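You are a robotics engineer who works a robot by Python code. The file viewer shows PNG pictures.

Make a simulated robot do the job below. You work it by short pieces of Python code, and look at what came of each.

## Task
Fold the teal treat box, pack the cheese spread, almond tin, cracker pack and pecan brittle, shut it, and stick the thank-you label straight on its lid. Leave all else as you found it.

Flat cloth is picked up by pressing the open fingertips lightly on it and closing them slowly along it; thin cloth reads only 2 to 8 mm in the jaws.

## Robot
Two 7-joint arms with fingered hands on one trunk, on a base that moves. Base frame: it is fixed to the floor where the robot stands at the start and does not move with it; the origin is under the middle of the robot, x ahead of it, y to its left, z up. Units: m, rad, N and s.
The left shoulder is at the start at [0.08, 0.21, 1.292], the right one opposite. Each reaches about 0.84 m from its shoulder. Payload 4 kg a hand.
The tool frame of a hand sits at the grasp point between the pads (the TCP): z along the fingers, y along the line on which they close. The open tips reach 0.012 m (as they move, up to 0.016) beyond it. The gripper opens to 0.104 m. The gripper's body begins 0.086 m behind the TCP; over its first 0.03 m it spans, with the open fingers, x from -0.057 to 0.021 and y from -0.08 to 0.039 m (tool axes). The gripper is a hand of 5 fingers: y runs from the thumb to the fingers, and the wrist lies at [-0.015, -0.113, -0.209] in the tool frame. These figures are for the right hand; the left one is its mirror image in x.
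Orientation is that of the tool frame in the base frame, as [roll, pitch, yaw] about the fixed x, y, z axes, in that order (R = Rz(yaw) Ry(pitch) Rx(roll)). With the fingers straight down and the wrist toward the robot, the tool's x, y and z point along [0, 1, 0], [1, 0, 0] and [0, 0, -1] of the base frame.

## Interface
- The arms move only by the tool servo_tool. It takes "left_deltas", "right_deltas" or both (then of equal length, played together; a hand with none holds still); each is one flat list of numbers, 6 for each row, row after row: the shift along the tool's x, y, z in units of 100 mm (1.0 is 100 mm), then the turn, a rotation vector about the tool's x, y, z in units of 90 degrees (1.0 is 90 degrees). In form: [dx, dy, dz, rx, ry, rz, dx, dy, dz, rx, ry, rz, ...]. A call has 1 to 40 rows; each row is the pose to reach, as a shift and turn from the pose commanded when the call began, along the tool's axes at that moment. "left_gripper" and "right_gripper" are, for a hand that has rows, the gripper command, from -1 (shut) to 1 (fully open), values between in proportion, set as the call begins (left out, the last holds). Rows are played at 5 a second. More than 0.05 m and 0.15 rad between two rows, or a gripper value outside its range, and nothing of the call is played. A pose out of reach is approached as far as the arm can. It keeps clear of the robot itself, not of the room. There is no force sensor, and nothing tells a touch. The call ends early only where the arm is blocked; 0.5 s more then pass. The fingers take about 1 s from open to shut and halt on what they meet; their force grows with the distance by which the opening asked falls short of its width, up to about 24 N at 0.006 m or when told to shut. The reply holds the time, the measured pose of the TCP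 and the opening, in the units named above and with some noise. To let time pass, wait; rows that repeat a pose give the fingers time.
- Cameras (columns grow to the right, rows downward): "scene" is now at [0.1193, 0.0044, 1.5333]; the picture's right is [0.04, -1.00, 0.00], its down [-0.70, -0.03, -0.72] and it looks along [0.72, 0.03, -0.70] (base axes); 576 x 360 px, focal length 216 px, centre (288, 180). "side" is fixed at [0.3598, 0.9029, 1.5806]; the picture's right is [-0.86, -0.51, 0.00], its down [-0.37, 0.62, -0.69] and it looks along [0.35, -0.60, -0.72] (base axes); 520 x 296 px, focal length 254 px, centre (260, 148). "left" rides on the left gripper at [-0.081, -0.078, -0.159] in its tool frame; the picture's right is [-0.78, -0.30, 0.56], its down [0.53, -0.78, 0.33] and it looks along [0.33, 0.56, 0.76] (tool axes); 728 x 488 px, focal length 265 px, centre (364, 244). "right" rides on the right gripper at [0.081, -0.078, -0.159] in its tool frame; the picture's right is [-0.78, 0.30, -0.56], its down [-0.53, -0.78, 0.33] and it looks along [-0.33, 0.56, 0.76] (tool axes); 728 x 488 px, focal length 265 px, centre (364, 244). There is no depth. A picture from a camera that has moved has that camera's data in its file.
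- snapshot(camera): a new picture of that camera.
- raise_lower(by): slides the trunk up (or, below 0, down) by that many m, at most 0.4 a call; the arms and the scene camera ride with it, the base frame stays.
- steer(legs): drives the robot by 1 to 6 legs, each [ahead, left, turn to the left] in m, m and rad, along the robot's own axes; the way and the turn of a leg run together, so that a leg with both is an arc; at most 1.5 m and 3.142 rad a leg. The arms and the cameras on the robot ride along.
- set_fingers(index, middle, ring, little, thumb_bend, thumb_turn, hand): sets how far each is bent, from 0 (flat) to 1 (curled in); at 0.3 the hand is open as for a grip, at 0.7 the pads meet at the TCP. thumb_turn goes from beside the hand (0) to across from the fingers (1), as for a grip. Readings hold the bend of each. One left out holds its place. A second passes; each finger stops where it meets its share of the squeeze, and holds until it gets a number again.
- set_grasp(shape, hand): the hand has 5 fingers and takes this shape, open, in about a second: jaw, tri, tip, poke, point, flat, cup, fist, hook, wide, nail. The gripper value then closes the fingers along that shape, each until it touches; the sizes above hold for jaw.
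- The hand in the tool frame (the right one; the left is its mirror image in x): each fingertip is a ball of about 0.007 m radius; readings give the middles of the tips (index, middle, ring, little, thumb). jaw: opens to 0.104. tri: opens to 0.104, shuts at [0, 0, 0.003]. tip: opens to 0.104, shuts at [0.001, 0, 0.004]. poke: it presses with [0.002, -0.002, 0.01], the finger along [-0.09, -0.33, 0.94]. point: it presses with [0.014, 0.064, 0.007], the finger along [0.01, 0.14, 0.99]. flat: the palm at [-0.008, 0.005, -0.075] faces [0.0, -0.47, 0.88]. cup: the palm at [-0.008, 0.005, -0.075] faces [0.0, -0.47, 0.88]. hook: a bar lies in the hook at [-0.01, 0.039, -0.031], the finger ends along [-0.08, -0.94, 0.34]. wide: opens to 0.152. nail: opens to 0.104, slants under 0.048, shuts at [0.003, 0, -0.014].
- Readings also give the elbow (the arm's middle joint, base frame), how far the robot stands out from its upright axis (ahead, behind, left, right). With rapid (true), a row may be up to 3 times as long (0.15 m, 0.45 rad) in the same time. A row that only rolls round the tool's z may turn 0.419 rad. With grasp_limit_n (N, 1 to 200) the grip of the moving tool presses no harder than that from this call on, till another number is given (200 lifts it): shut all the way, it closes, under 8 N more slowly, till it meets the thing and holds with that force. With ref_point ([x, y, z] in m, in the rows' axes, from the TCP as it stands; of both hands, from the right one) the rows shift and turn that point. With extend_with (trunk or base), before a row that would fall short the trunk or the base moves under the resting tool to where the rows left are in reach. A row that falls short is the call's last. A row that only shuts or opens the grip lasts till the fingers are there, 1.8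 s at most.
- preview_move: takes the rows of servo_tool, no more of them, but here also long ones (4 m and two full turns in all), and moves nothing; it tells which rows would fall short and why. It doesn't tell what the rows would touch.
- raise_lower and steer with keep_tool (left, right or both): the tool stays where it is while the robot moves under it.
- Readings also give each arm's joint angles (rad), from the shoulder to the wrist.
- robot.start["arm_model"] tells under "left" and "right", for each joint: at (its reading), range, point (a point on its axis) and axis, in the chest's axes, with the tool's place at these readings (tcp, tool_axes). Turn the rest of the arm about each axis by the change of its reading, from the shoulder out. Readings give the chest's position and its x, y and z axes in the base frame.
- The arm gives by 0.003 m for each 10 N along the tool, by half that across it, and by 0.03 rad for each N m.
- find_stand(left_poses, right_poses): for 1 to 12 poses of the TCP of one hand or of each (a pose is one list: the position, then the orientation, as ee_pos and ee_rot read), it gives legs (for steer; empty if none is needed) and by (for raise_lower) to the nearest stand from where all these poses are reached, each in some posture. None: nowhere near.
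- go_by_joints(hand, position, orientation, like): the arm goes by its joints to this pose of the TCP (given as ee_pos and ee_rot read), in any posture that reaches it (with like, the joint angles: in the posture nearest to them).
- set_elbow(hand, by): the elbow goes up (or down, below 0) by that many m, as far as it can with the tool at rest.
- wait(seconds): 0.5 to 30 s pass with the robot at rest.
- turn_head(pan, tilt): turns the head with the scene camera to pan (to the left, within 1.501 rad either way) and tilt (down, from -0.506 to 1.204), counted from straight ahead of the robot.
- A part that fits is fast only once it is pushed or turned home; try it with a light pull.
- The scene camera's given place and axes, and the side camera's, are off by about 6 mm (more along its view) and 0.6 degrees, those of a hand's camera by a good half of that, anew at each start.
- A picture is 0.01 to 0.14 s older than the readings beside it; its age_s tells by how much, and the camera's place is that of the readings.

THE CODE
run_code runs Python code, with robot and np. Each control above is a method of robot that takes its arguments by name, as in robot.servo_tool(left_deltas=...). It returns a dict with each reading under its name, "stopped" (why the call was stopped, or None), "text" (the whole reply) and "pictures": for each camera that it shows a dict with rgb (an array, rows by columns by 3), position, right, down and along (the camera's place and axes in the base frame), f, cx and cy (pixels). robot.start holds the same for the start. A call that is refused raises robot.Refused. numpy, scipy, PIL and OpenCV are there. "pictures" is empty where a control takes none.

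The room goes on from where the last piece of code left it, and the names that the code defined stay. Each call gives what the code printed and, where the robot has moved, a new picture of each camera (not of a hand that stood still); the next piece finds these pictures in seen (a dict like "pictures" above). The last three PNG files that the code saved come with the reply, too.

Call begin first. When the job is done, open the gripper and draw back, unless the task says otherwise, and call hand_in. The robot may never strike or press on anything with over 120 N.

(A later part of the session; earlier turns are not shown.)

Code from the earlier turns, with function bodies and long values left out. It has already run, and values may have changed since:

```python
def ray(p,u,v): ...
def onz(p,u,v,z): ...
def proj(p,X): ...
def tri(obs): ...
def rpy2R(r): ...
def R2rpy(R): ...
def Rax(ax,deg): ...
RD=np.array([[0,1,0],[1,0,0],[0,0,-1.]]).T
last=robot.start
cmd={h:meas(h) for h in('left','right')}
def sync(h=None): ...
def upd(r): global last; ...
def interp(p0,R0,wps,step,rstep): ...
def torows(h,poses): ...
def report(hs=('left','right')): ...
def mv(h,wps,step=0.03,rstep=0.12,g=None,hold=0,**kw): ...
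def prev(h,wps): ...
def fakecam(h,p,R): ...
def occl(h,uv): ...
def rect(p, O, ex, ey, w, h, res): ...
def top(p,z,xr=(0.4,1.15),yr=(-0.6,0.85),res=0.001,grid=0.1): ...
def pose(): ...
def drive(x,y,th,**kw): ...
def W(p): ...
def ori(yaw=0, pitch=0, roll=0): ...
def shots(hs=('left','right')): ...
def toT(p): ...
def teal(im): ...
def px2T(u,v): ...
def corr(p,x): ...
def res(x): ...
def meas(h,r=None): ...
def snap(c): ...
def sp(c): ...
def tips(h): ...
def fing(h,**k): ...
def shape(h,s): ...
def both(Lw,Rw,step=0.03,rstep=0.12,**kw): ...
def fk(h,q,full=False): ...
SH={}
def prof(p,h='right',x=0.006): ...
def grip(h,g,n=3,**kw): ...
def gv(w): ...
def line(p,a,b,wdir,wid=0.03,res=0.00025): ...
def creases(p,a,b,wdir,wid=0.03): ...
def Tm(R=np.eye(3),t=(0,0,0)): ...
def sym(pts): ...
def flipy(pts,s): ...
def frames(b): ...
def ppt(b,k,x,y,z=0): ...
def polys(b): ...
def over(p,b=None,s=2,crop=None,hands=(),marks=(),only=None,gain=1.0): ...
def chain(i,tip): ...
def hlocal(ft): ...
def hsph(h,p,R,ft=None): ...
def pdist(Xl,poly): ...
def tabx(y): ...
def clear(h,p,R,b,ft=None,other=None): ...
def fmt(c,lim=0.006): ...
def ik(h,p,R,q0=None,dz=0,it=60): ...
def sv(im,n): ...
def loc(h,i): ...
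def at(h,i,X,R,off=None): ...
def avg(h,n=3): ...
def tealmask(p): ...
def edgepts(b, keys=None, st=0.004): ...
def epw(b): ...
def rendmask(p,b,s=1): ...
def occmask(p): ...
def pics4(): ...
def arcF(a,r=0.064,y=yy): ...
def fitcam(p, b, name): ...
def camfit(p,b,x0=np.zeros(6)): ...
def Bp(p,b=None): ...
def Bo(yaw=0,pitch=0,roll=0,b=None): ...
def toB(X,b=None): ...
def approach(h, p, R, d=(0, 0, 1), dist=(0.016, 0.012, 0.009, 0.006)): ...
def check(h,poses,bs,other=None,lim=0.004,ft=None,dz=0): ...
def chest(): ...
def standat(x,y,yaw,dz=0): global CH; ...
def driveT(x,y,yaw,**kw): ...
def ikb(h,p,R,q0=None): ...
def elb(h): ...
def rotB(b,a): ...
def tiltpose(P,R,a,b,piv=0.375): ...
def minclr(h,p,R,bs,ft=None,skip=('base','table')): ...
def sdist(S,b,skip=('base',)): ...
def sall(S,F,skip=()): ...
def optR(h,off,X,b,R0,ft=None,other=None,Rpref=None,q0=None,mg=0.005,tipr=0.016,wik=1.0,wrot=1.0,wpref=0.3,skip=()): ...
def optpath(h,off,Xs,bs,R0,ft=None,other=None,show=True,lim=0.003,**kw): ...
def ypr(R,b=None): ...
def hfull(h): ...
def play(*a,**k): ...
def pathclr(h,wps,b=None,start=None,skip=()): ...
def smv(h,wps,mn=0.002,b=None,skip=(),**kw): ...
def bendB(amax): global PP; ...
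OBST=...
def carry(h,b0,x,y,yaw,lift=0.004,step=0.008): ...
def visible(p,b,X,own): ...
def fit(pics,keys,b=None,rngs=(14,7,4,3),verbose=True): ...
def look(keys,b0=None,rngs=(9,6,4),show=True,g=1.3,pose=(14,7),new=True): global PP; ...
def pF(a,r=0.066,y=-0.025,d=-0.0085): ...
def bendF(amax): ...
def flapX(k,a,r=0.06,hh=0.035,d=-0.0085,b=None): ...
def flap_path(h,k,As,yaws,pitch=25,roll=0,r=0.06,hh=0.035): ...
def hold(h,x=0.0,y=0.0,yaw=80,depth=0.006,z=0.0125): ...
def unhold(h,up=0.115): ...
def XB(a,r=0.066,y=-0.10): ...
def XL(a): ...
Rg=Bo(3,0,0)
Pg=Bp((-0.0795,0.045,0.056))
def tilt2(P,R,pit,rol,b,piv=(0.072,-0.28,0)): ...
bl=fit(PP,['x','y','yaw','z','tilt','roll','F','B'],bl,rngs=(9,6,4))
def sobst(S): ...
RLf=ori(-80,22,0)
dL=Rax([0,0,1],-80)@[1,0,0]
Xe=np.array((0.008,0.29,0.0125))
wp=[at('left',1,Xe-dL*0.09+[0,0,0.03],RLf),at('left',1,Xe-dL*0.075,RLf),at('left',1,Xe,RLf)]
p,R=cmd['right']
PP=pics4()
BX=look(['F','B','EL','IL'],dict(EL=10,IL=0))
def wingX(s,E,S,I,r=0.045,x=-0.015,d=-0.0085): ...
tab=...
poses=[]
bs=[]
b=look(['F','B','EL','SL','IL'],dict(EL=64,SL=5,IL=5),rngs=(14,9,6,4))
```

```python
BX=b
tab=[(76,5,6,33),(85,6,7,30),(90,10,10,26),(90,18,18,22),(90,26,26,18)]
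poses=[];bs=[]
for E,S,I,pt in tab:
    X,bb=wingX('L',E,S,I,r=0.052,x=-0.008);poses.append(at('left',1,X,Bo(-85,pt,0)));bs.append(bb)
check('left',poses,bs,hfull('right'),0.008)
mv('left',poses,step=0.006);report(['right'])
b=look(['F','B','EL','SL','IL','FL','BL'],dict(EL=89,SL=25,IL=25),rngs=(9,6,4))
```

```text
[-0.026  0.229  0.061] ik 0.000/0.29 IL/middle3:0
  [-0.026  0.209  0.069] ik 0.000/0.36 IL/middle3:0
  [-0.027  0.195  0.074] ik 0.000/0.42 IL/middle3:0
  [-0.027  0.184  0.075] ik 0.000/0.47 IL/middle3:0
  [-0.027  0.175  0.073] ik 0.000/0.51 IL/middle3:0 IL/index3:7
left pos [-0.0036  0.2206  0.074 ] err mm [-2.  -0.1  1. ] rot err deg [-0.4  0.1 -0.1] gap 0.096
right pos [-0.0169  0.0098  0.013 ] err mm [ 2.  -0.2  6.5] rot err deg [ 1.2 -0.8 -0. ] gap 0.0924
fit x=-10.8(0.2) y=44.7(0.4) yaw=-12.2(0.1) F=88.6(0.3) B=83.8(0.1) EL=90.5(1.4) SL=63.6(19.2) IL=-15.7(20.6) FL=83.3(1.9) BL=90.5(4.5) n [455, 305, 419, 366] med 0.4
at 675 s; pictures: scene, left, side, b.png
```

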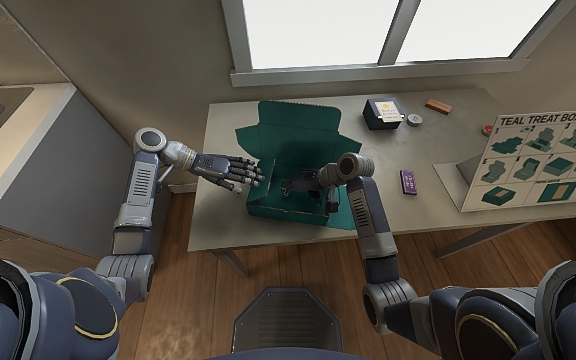

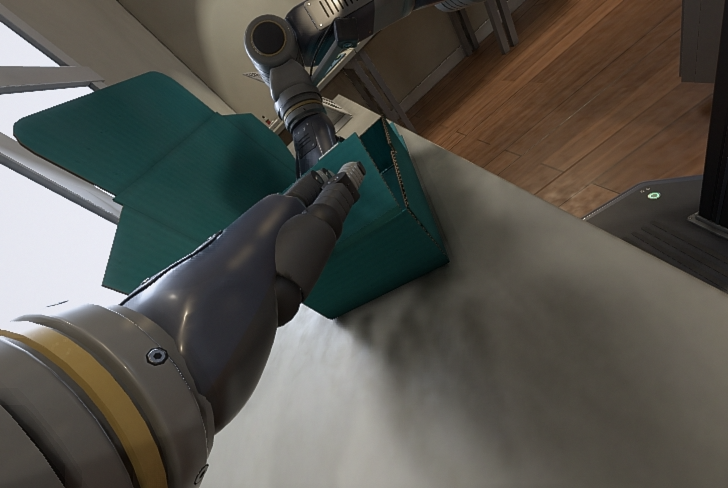

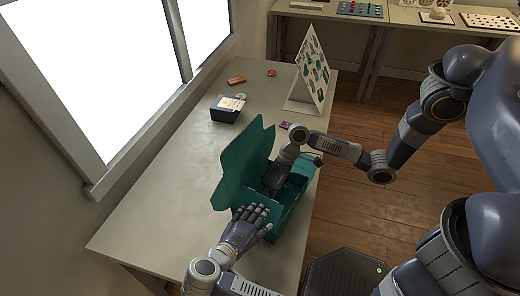

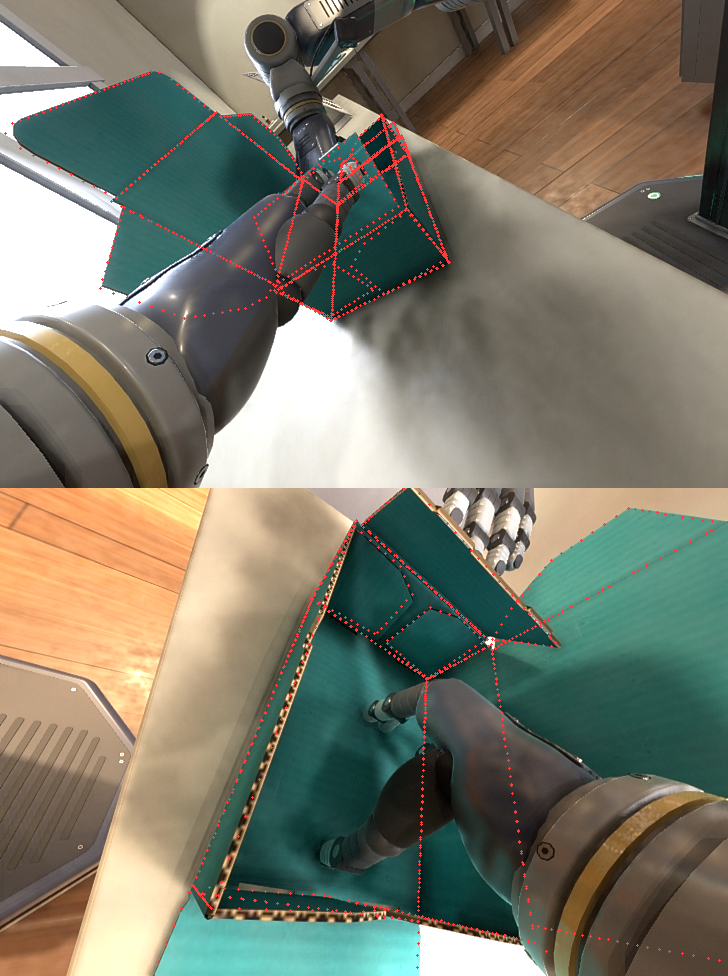

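```python
BX=dict(b,SL=25,IL=24,FL=90)
tab=[(90,34,34,12),(90,42,42,6),(90,49,49,0),(90,56,56,-6)]
poses2=[];bs=[]
for E,S,I,pt in tab:
    X,bb=wingX('L',E,S,I,r=0.05,x=-0.008);poses2.append(at('left',1,X,Bo(-85,pt,0)));bs.append(bb)
check('left',poses2,bs,hfull('right'),0.008)
mv('left',poses2,step=0.005,hold=3)
b=look(['F','B','EL','IL'],dict(EL=89,SL=56,IL=54),rngs=(9,6,4),show=False)
sv(np.vstack([over(PP[0],b,1,gain=1.3),over(PP[1],b,1,gain=1.6)]),'a.png')
```

```text
[-0.028  0.17   0.073] ik 0.000/0.53 IL/middle3:0
  [-0.028  0.167  0.07 ] ik 0.000/0.58 IL/middle3:0 IL/ring3:7 IL/index3:8
  [-0.028  0.167  0.068] ik 0.000/0.61 IL/middle3:0 IL/ring3:6 IL/index3:7
  [-0.028  0.169  0.066] ik 0.000/0.62 IL/middle3:0 IL/ring3:4 IL/index3:6 IL/middle2:8 other middle1/middle3:38
left pos [-0.0056  0.2156  0.0665] err mm [-2.8 -0.2  0.1] rot err deg [-0.1  0.  -0.1] gap 0.096
fit x=-10.5(0.2) y=45.2(0.4) yaw=-12.1(0.1) F=88.7(0.4) B=84.1(0.2) EL=91.4(0.7) IL=47.2(1.7) n [332, 318, 382, 283] med 0.56
at 679 s; pictures: scene, left, side, a.png
```

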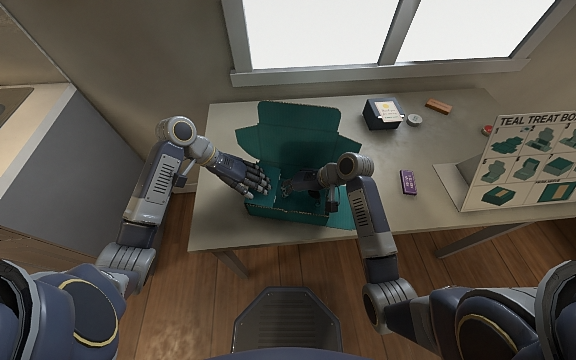

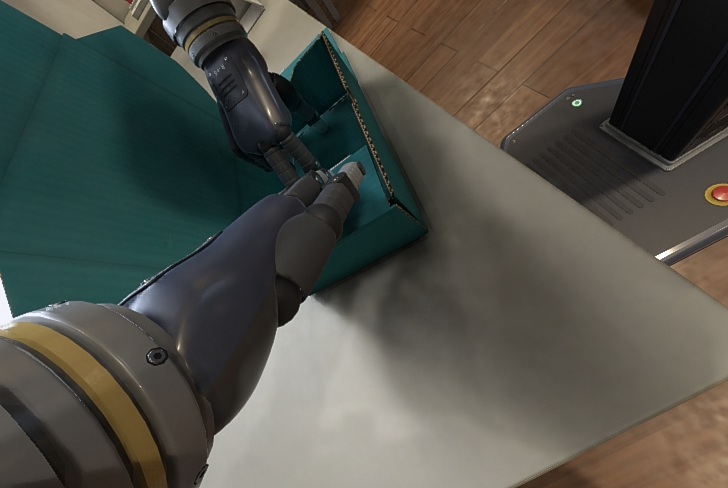

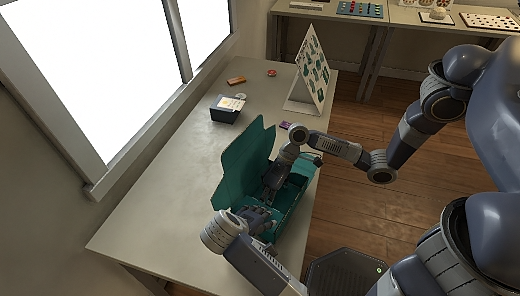

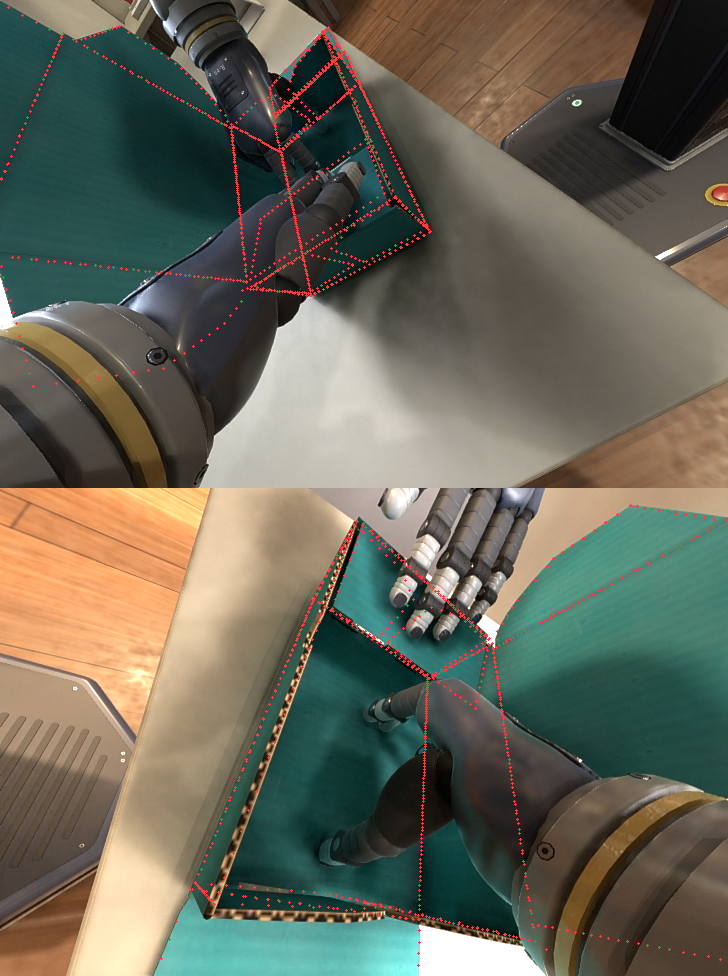

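```python
BX=dict(b)
back=[]
for E,S,I,pt in [(90,45,45,2),(86,35,35,12),(78,28,28,20),(68,24,24,26),(58,20,20,28)]:
    X,bb=wingX('L',E,S,I,r=0.052,x=-0.008);back.append(at('left',1,X,Bo(-85,pt,0)))
mv('left',back,step=0.005,quiet=True)
p,R=cmd['left'];mv('left',[(p+Bo()@RD.T@[0,0.035,0.025],Bo(-80,20,0))],step=0.01,quiet=True)
shape('left','jaw');upd(robot.wait(seconds=2))
b=look(['F','B','EL','IL'],dict(EL=66,SL=28,IL=26),rngs=(20,14,9,6,4))
print(last['left_fingertips'])
```

```text
fit x=-10.7(0.2) y=44.5(0.4) yaw=-12.1(0.1) F=88.3(0.3) B=84.1(0.1) EL=65.4(0.9) IL=44.1(0.8) n [442, 326, 457, 467] med 0.4
[[-0.0063, 0.0578, 0.0011], [0.0109, 0.058, 0.0044], [0.028, 0.0599, -0.0004], [0.0426, 0.0572, -0.0196], [0.0003, -0.0598, 0.0005]]
at 690 s; pictures: scene, left, side, b.png
```

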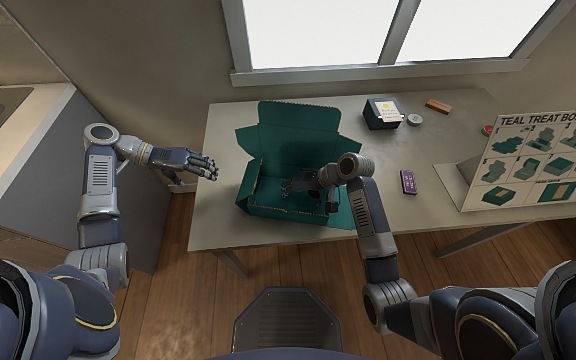

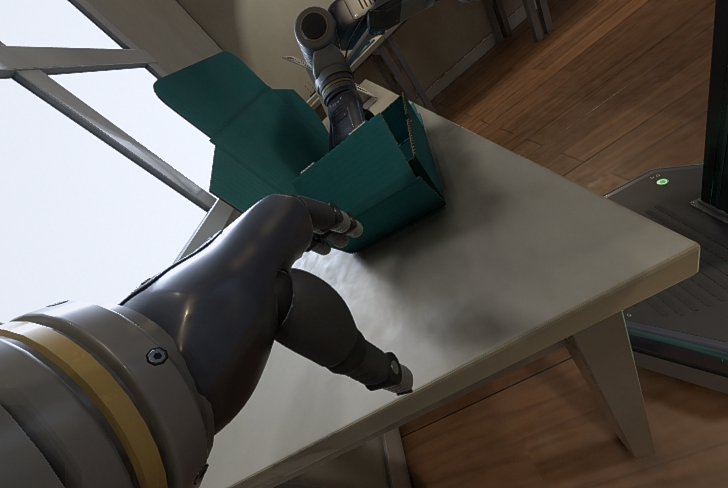

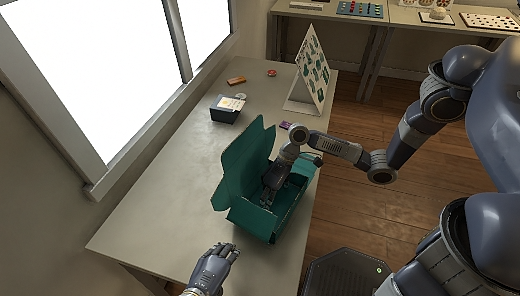

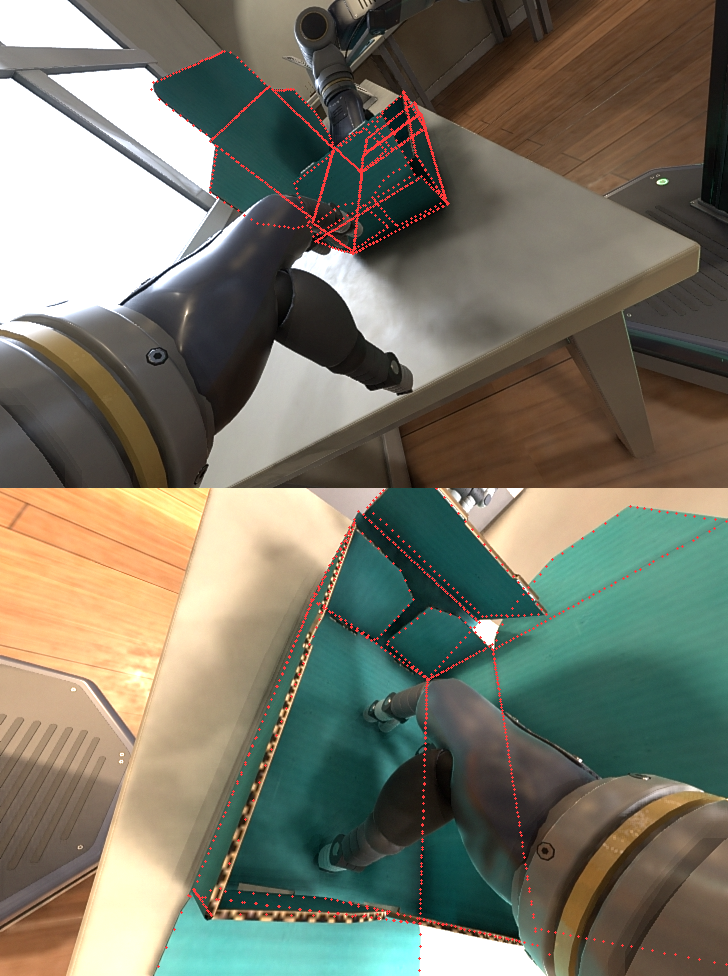

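```python
BX=dict(b,SL=36,IL=36)
def jawft(g):
    a=np.array(SH['jaw'][1]);c=SH[('jaw',0.03)][1];t=(g-0.03)/(0.104-0.03);return c+(a-c)*t
def roll_pose(s,psi,r,tz,yaw=88,E=90,x=-0.008):
    sg=1 if s=='L' else -1;h='left' if s=='L' else 'right'
    S=min(90,(90+psi)/2+10);I=90+psi-S
    bb=dict(BX,**{'E'+s:E,'S'+s:S,'I'+s:I})
    f=toB(ppt(bb,'I'+s,r,0,-0.0083));t=toB(ppt(bb,'E'+s,tz,0,-0.009))
    d=np.array([abs(t[1])-abs(f[1]),f[2]-t[2]]);g=np.linalg.norm(d)-0.014;pit=np.degrees(np.arctan2(d[1],d[0]))+np.degrees(0.002/np.linalg.norm(d))
    R=Bo(-sg*yaw,pit,0);mid=Bp((x,(f[1]+t[1])/2,(f[2]+t[2])/2))
    return (mid-R@[0,0,0.003],R),g,pit,bb
seq=[(0,0.055,0.040),(15,0.055,0.036),(30,0.055,0.032),(45,0.054,0.030),(60,0.053,0.028),(72,0.053,0.027),(82,0.053,0.026),(90,0.053,0.026)]
oth=hfull('right');q=None
for psi,r,tz in seq:
    P_,g,pit,bb=roll_pose('L',psi,r,tz);q,e,m=ik('left',*P_,q)
    print(psi,'g %.3f pit %.0f'%(g,pit),toB(P_[0]).round(3),'ik %.3f %.2f'%(e,m),fmt(clear('left',*P_,bb,ft=jawft(g),other=oth),0.004))
P_,g0,pit0,_=roll_pose('L',*seq[0]);grip('left',gv(g0),4);print(last['left_finger_gap'])
pre=[];bs=[]
for E,T_,d in [(65,72,-0.03),(65,72,-0.009),(75,74,-0.0085),(85,78,-0.0085)]:
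    X,bb=wingX('L',E,T_/2+10,T_/2-10,r=0.055,x=0.003,d=d);pre.append(at('left',1,X,P_[1]));bs.append(bb)
check('left',pre,bs,oth,0.006)
```

```text
0 g 0.072 pit 37 [-0.008  0.096  0.069] ik 0.000 0.43 IL/index3:-0 IL/middle3:0 EL/thumb3:1 FL/thumb3:3 IL/ring3:4 other middle1/middle3:37
15 g 0.066 pit 31 [-0.008  0.095  0.059] ik 0.000 0.50 IL/index3:-0 IL/middle3:0 EL/thumb3:1 IL/ring3:3 FL/thumb3:3 other middle1/middle3:28
30 g 0.059 pit 25 [-0.008  0.097  0.05 ] ik 0.000 0.54 IL/index3:-1 IL/middle3:-0 EL/thumb3:0 IL/ring3:3 FL/thumb3:3 other middle1/ring3:26
45 g 0.048 pit 18 [-0.008  0.1    0.043] ik 0.000 0.58 IL/index3:-1 IL/middle3:-0 EL/thumb3:0 IL/ring3:2 FL/thumb3:3 other middle1/middle2:26
60 g 0.036 pit 13 [-0.008  0.105  0.037] ik 0.000 0.61 IL/index3:-1 IL/middle3:-0 EL/thumb3:-0 IL/ring3:2 FL/thumb3:3 other middle1/ring2:32
72 g 0.026 pit 8 [-0.008  0.109  0.033] ik 0.000 0.62 IL/index3:-1 IL/middle3:-1 EL/thumb3:-0 IL/ring3:2 FL/thumb3:3 other middle1/middle1:36
82 g 0.017 pit 6 [-0.008  0.114  0.031] ik 0.000 0.63 IL/index3:-1 IL/middle3:-1 EL/thumb3:-0 IL/ring3:1 IL/little2:2 IL/little3:2 FL/thumb3:3 SL/little2:3 SL/little1:3 IL/little1:3
90 g 0.010 pit 3 [-0.008  0.117  0.03 ] ik 0.000 0.63 IL/index3:-1 IL/little2:-1 IL/middle3:-1 EL/thumb3:-0 SL/little2:-0 SL/little1:-0 IL/little1:-0 IL/little3:0 IL/ring3:1 FL/thumb3:2 FL/index3:2 BL/little2:2 BL/middle3:3 BL/little1:3 BL/little3:4
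0.0697
  [-0.01   0.167  0.115] ik 0.000/0.33 
  [-0.01   0.153  0.099] ik 0.000/0.36 IL/index3:0 IL/middle3:1 IL/ring3:5
  [-0.01   0.13   0.095] ik 0.000/0.41 IL/index3:-0 IL/middle3:0 IL/ring3:4
  [-0.01   0.108  0.085] ik 0.000/0.46 IL/index3:-0 IL/middle3:0 IL/ring3:4
at 694 s; pictures: scene, left, side
```

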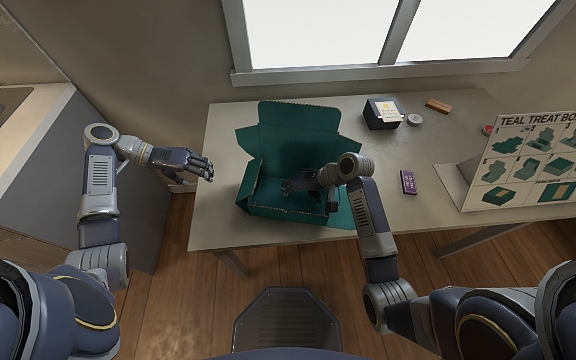

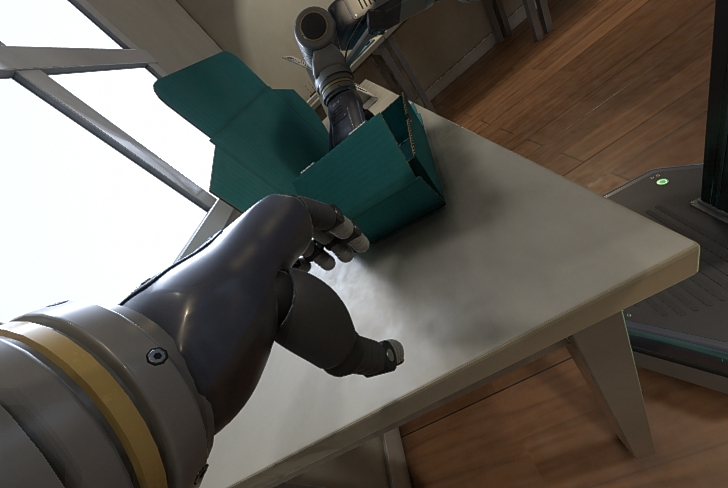

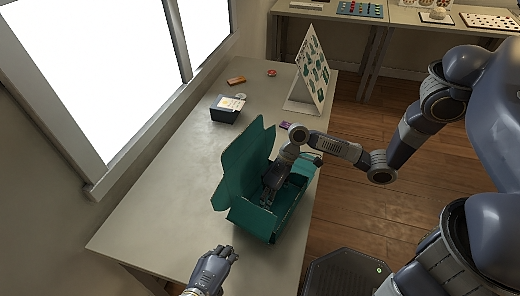

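```python
smv('left',[pre[0]],step=0.015,quiet=True)
mv('left',pre[1:]+[P_],step=0.005)
def rollstep(s,psi,r,tz,**k):
    h='left' if s=='L' else 'right'
    P_,g,pit,bb=roll_pose(s,psi,r,tz,**k)
    ps=interp(*cmd[h],[P_],0.004,0.04);ps+=[ps[-1]]
    (play(L=ps,lg=gv(g),quiet=True) if h=='left' else play(Rr=ps,rg=gv(g),quiet=True))
    T=toB(tips(h));print(psi,'g %.3f'%g,last[h+'_finger_gap'],'err',((meas(h)[0]-cmd[h][0])*1000).round(1),'mid',T[1].round(3),'thumb',T[4].round(3))
    return bb
for a in seq[1:4]: bb=rollstep('L',*a)
b=look(['F','B','EL','IL'],bb,rngs=(9,6,4))
```

```text
left pos [-0.0006  0.1398  0.0667] err mm [-2.1 -0.3 -1.9] rot err deg [ 0.  -0.1 -0.4] gap 0.0694
15 g 0.066 0.0589 err [-1.5  0.5 -1.1] mid [0.003 0.06  0.073] thumb [-0.01   0.126  0.037]
30 g 0.059 0.0549 err [-2.4  0.9  0.8] mid [0.001 0.064 0.062] thumb [-0.011  0.127  0.034]
45 g 0.048 0.0455 err [-2.3  0.7  0.6] mid [0.002 0.07  0.05 ] thumb [-0.011  0.127  0.031]
fit x=-10.8(0.2) y=44.1(0.4) yaw=-12.1(0.1) F=88.3(0.3) B=85.0(0.1) EL=89.6(1.2) IL=62.4(4.0) n [286, 291, 370, 352] med 0.51
at 706 s; pictures: scene, left, side, b.png
```

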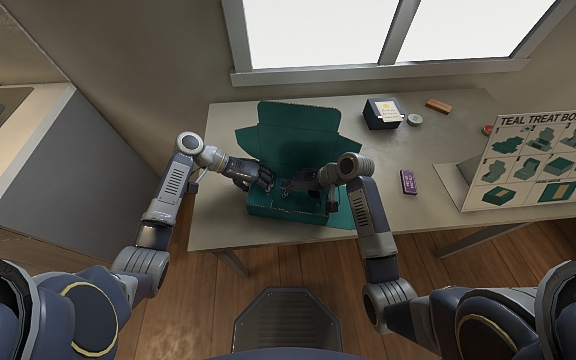

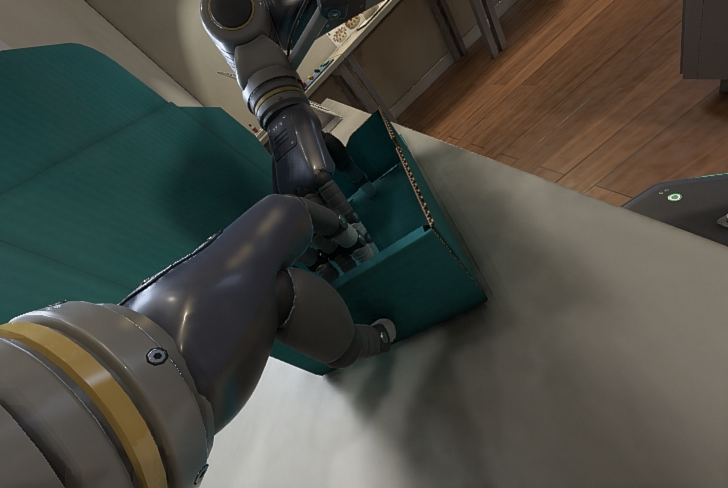

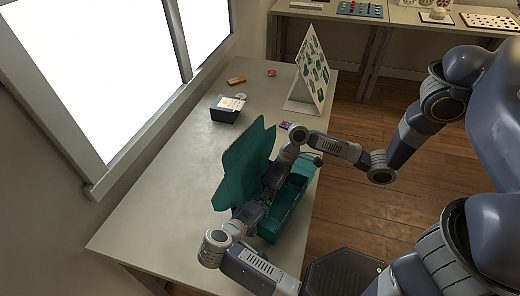

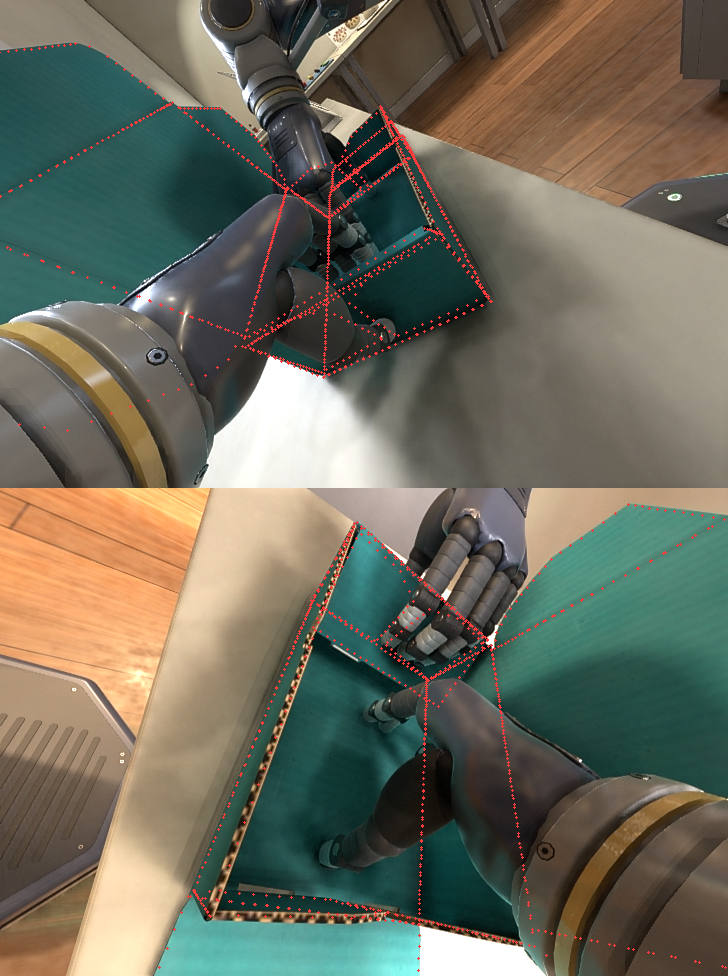

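```python
for a in seq[4:]: bb=rollstep('L',*a)
ims=[over(snap('right'),None,3,(260,10,540,210),gain=2.2)]
grip('left',gv(0.001),6);print(last['left_finger_gap'],toB(tips('left')).round(4))
ims.append(over(snap('right'),None,3,(260,10,540,210),gain=2.2))
sv(np.hstack(ims),'a.png')
```

```text
60 g 0.036 0.0362 err [-2.3  1.3 -0.6] mid [0.002 0.081 0.039] thumb [-0.011  0.126  0.029]
72 g 0.026 0.0264 err [-1.2 -0.4 -0.3] mid [0.002 0.089 0.032] thumb [-0.01   0.125  0.028]
82 g 0.017 0.0229 err [-2.7 -1.7  1.9] mid [0.001 0.093 0.032] thumb [-0.011  0.125  0.029]
90 g 0.010 0.0224 err [-3.5 -4.7  2.8] mid [0.002 0.092 0.031] thumb [-0.011  0.126  0.029]
0.0217 [[-0.0139  0.0925  0.0301]
 [ 0.0011  0.0919  0.0307]
 [ 0.0174  0.0928  0.034 ]
 [ 0.0338  0.0965  0.0467]
 [-0.0111  0.1258  0.0294]]
at 714 s; pictures: scene, left, side, a.png
```

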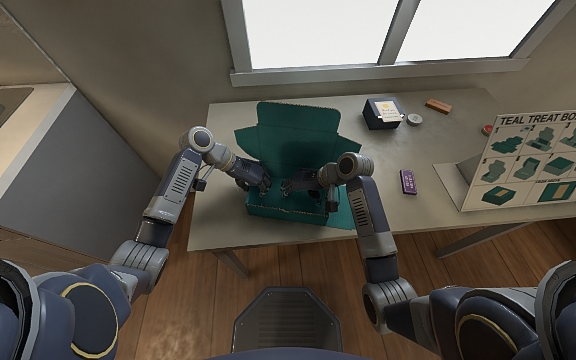

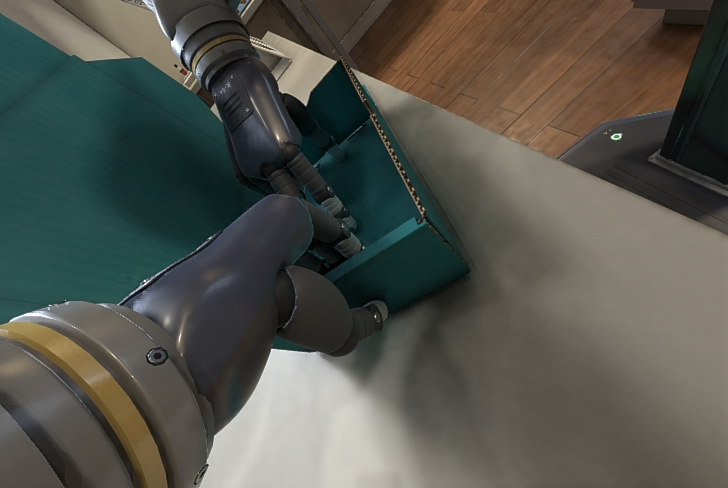

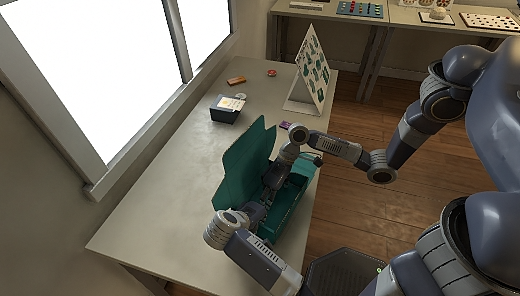

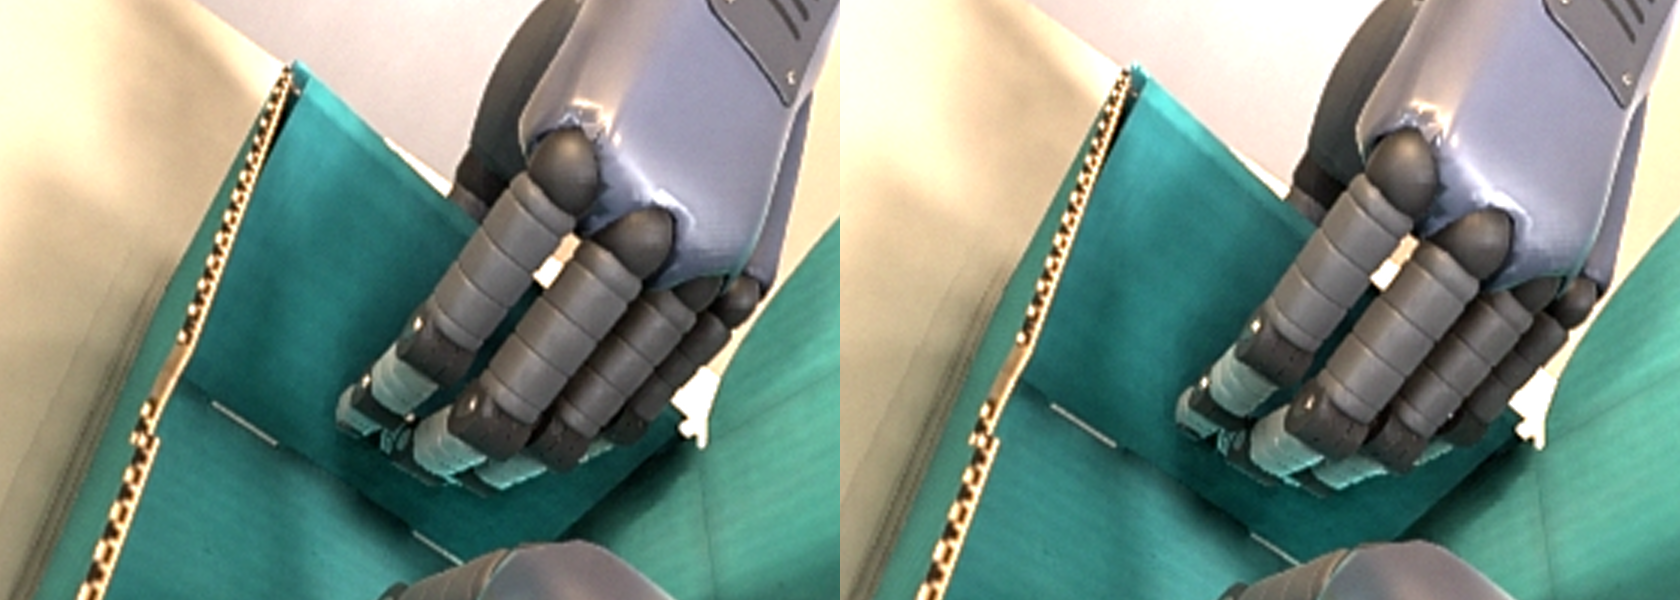

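```python
PP=pics4()
T=toB(tips('left'))
best=None
for S in (70,80,90,100,110):
    for tot in np.arange(158,176,2.0):
        bb=dict(BX,EL=90,SL=S,IL=tot-S);F=frames(bb)['IL'];d=((tips('left')[:3]-F[:3,3])@F[:3,:3])[:,2]
        e=abs(d.mean()+0.0083)
        if S==90: print(tot,d.round(4),ppt(bb,'IL',0.076,0)[2].round(4))
bb=dict(BX,EL=90,SL=90,IL=75,B=85,F=88.3)
sv(np.hstack([over(PP[1],bb,6,(300,110,440,210),gain=2.5,only=['IL','base']),over(PP[0],bb,6,(320,190,460,290),gain=1.6,only=['IL','SL','EL'])]),'a.png')
print(fmt(clear('left',*meas('left'),bb),0.006))
```

```text
158.0 [-0.0008 -0.0017 -0.002 ] 0.0089
160.0 [-0.0027 -0.0035 -0.0037] 0.008
162.0 [-0.0045 -0.0054 -0.0055] 0.0071
164.0 [-0.0064 -0.0072 -0.0072] 0.0063
166.0 [-0.0082 -0.009  -0.0089] 0.0057
168.0 [-0.0101 -0.0109 -0.0106] 0.0051
170.0 [-0.0119 -0.0127 -0.0123] 0.0046
172.0 [-0.0137 -0.0145 -0.014 ] 0.0041
174.0 [-0.0155 -0.0162 -0.0156] 0.0038
EL/thumb3:-3 IL/index3:-1 IL/little3:-1 IL/ring3:-0 IL/middle3:-0 FL/thumb3:-0 IL/little2:2 SL/little2:5
at 716 s; pictures: a.png
```

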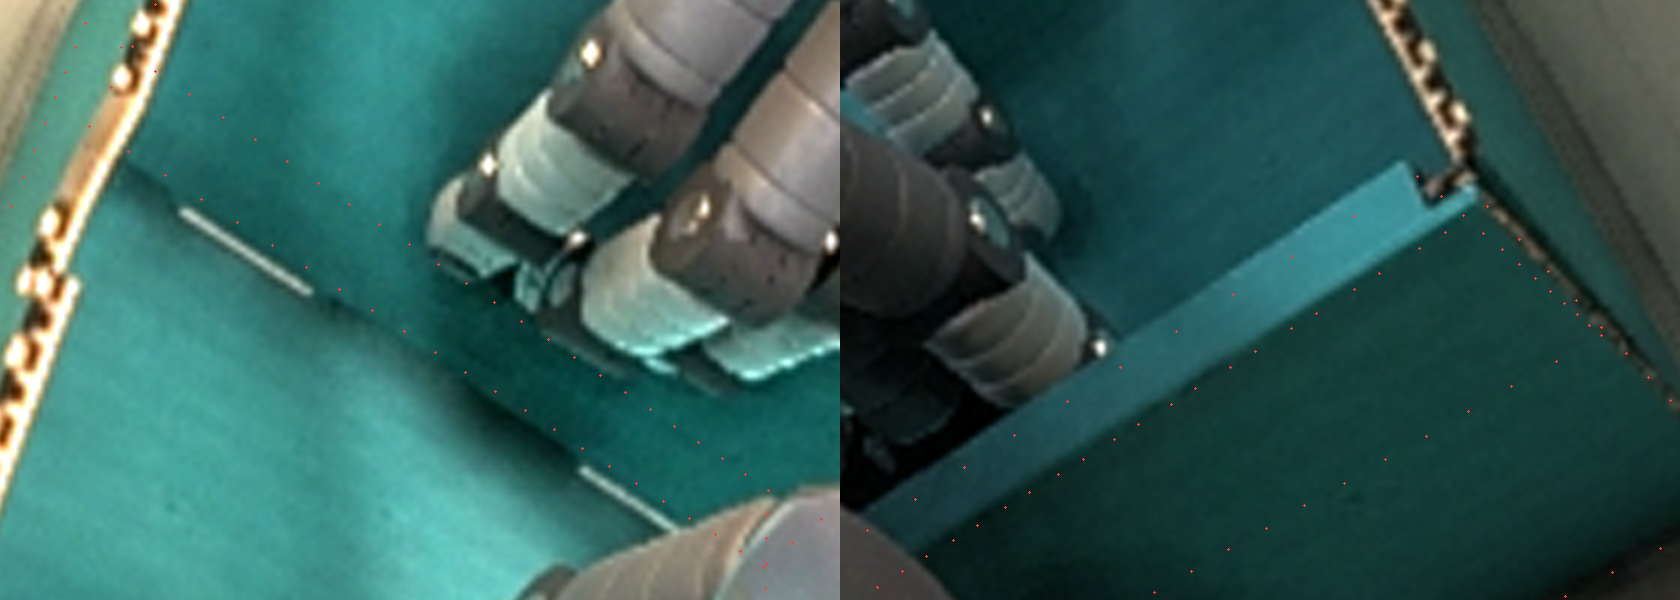

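```python
X,e=tri([(PP[0],413.8,217.2),(PP[1],359.5,40.7)]);print(toB(X),e)
X,e=tri([(PP[0],426.3,222.8),(PP[1],358.3,30.5)]);print(toB(X),e)
for u,v in((300+181/6,110+211/6),(300+311/6,110+293/6),(300+582/6,110+469/6)): print(toB(onz(PP[1],u,v,0.003)))
b=look(['F','B','EL','z','roll','tilt'],dict(EL=90,SL=90,IL=75,z=0,roll=0,tilt=0),new=False,show=False)
sv(np.hstack([over(PP[1],None,8,(335,15,415,95),gain=2.5),over(PP[0],b,4,(330,160,490,320),gain=1.8,only=['base','F','EL'])]),'a.png')
```

```text
[-0.0746  0.1123  0.0804] [array([ 2.8, -1.4]), array([2. , 1.2])]
[-0.0786  0.1202  0.0816] [array([ 2., -1.]), array([1.3, 0.9])]
[-0.0534  0.0923  0.003 ]
[-0.0293  0.0927  0.003 ]
[0.0285 0.0925 0.003 ]
fit x=-12.6(0.3) y=45.1(0.4) yaw=-12.1(0.1) F=88.0(0.4) B=85.2(0.4) EL=92.2(1.1) z=1.2(0.4) roll=0.2(0.2) tilt=0.2(0.3) n [216, 287, 373, 265] med 0.4
at 716 s; pictures: a.png
```

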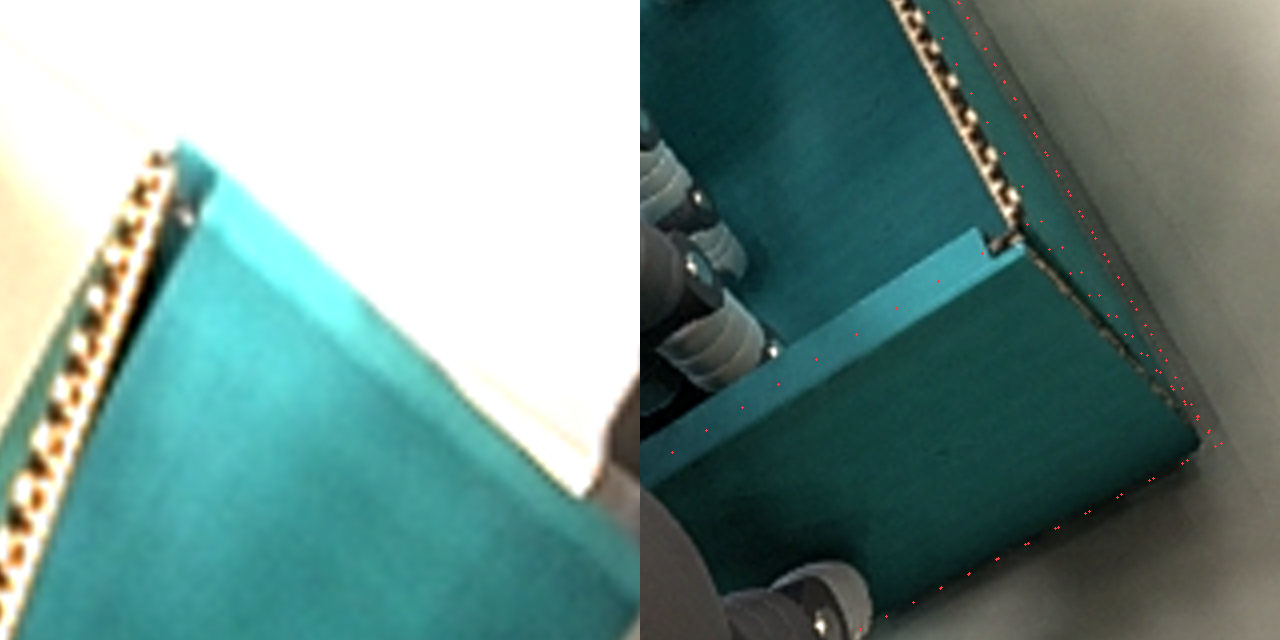

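```python
BX=dict(b,z=0,roll=0,tilt=0,x=-0.0112,y=0.0445,EL=90,SL=90,IL=75)
def jp(ymid,z,pit,x=-0.008,s='L',yaw=88):
    sg=1 if s=='L' else -1
    return (Bp((x,sg*ymid,z)),Bo(-sg*yaw,pit,0))
for pit in (-4,0,5,10):
    print(pit,fmt(clear('left',*jp(0.108,0.0175,pit),BX,ft=jawft(0.026),other=hfull('right')),0.005))
def st(h='left'):
    T=toB(tips(h));print('gap',last[h+'_finger_gap'],'err',((meas(h)[0]-cmd[h][0])*1000).round(1),'idx',T[0].round(4),'mid',T[1].round(4),'thumb',T[4].round(4))
mv('left',[jp(0.107,0.030,3)],g=gv(0.036),step=0.004,hold=2,quiet=True);st()
mv('left',[jp(0.105,0.0175,2)],step=0.004,hold=1,quiet=True);st()
mv('left',[jp(0.109,0.0175,2)],g=-1,step=0.002,hold=5,quiet=True,grasp_limit_n=200);st()
sv(over(snap('right'),None,4,(260,10,540,210),gain=2.2),'a.png')
```

```text
-4 IL/index3:-3 IL/middle3:-2 EL/thumb3:-1 IL/ring3:0 FL/thumb3:2 base/middle3:3 base/index3:3 table/middle3:5 IL/little3:5 other middle2/ring1:24
0 IL/index3:-2 IL/middle3:-2 EL/thumb3:-1 IL/ring3:1 FL/thumb3:2 base/middle3:4 base/index3:4 IL/little3:4 other middle2/ring1:27
5 IL/index3:-1 EL/thumb3:-1 IL/middle3:-1 IL/ring3:1 FL/thumb3:2 IL/little3:4 other middle2/middle1:31
10 EL/thumb3:-2 IL/index3:-1 IL/middle3:-0 FL/thumb3:1 IL/ring3:2 IL/little1:2 IL/little2:3 IL/little3:3 SL/little1:3 table/thumb3:4 base/thumb3:4 other middle2/middle1:34
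gap 0.0346 err [-1.3 -0.9 -1.2] idx [-0.0148  0.0809  0.0257] mid [0.0027 0.0814 0.0251] thumb [-0.0097  0.1329  0.0249]
gap 0.0348 err [-1.2  0.8 -1.6] idx [-0.0151  0.0806  0.0126] mid [0.0024 0.0811 0.0118] thumb [-0.0098  0.1327  0.0124]
gap 0.0212 err [-1.7  2.5 -2. ] idx [-0.0161  0.0964  0.0136] mid [0.0014 0.0942 0.014 ] thumb [-0.0104  0.1255  0.014 ]
at 723 s; pictures: scene, left, side, a.png
```

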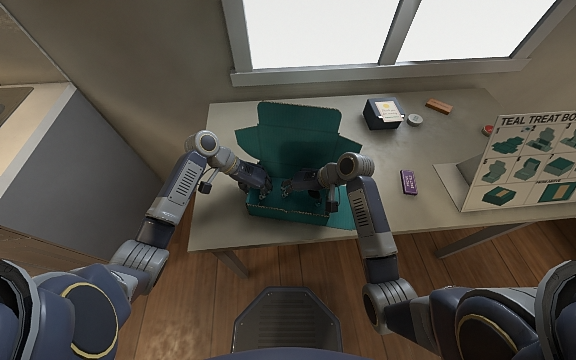

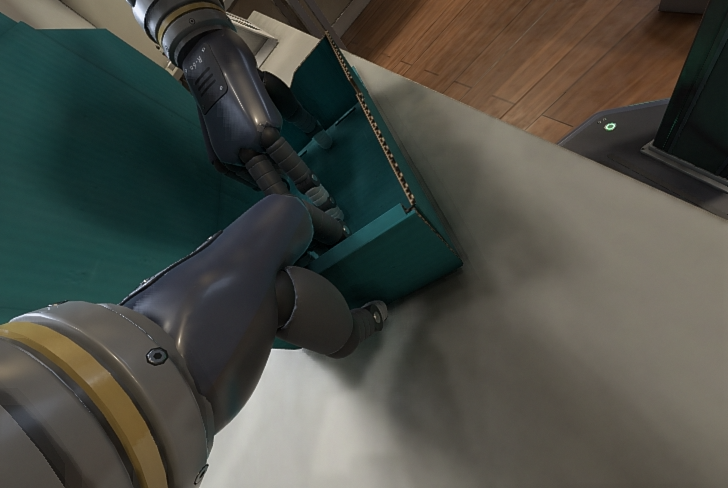

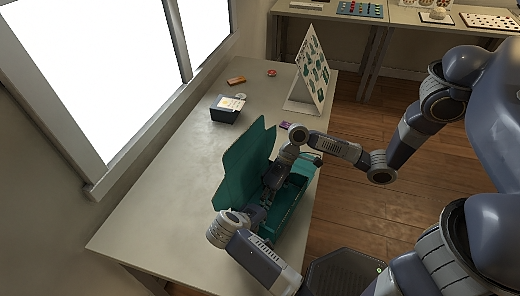

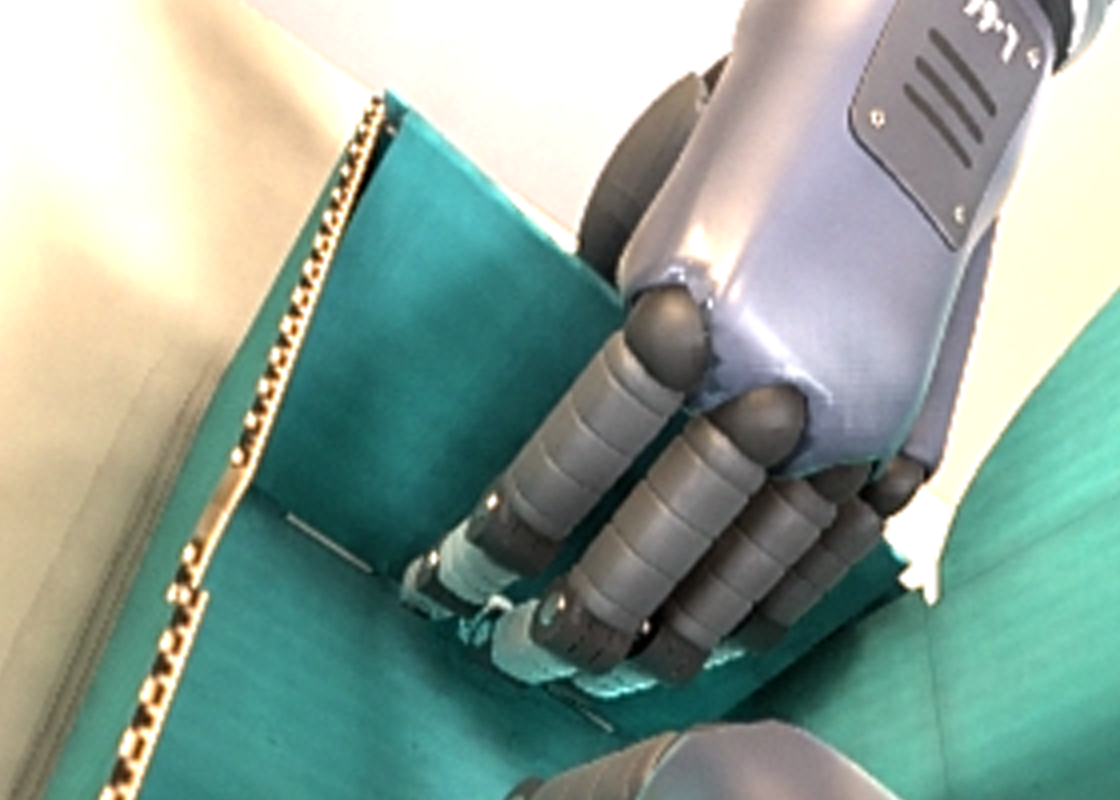

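```python
def pivot(h,ang,i=4,dz=0,dy=0):
    p,R=cmd[h];c=p+R@loc(h,i);ax=Rax([0,0,1],BX['yaw'])@[1,0,0];M=Rax(ax,-ang if h=='left' else ang)
    return (c+M@(p-c)+[0,0,dz]+Rax([0,0,1],BX['yaw'])@[0,dy,0],M@R)
for k in range(3):
    mv('left',[pivot('left',4,dz=0.0007,dy=0.001)],rstep=0.025,hold=2,quiet=True);st();print(ypr(meas('left')[1]))
pr=snap('right');sv(over(pr,None,4,(260,10,540,210),gain=2.2),'a.png')
```

```text
gap 0.01 err [-1.4  2.1 -3.3] idx [-0.016   0.1021  0.0126] mid [0.0005 0.0997 0.0161] thumb [-0.0114  0.1202  0.0136]
[-88, 6, 0]
gap 0.0095 err [-1.4 -0.1 -3.3] idx [-0.0157  0.1011  0.0145] mid [0.001  0.0999 0.0177] thumb [-0.0107  0.1195  0.0143]
[-88, 9, 0]
gap 0.0085 err [-2.8  1.2 -3.2] idx [-0.0152  0.1035  0.0165] mid [0.0001 0.1032 0.0187] thumb [-0.0128  0.1224  0.014 ]
[-89, 13, -1]
at 729 s; pictures: scene, right, left, side, a.png
```

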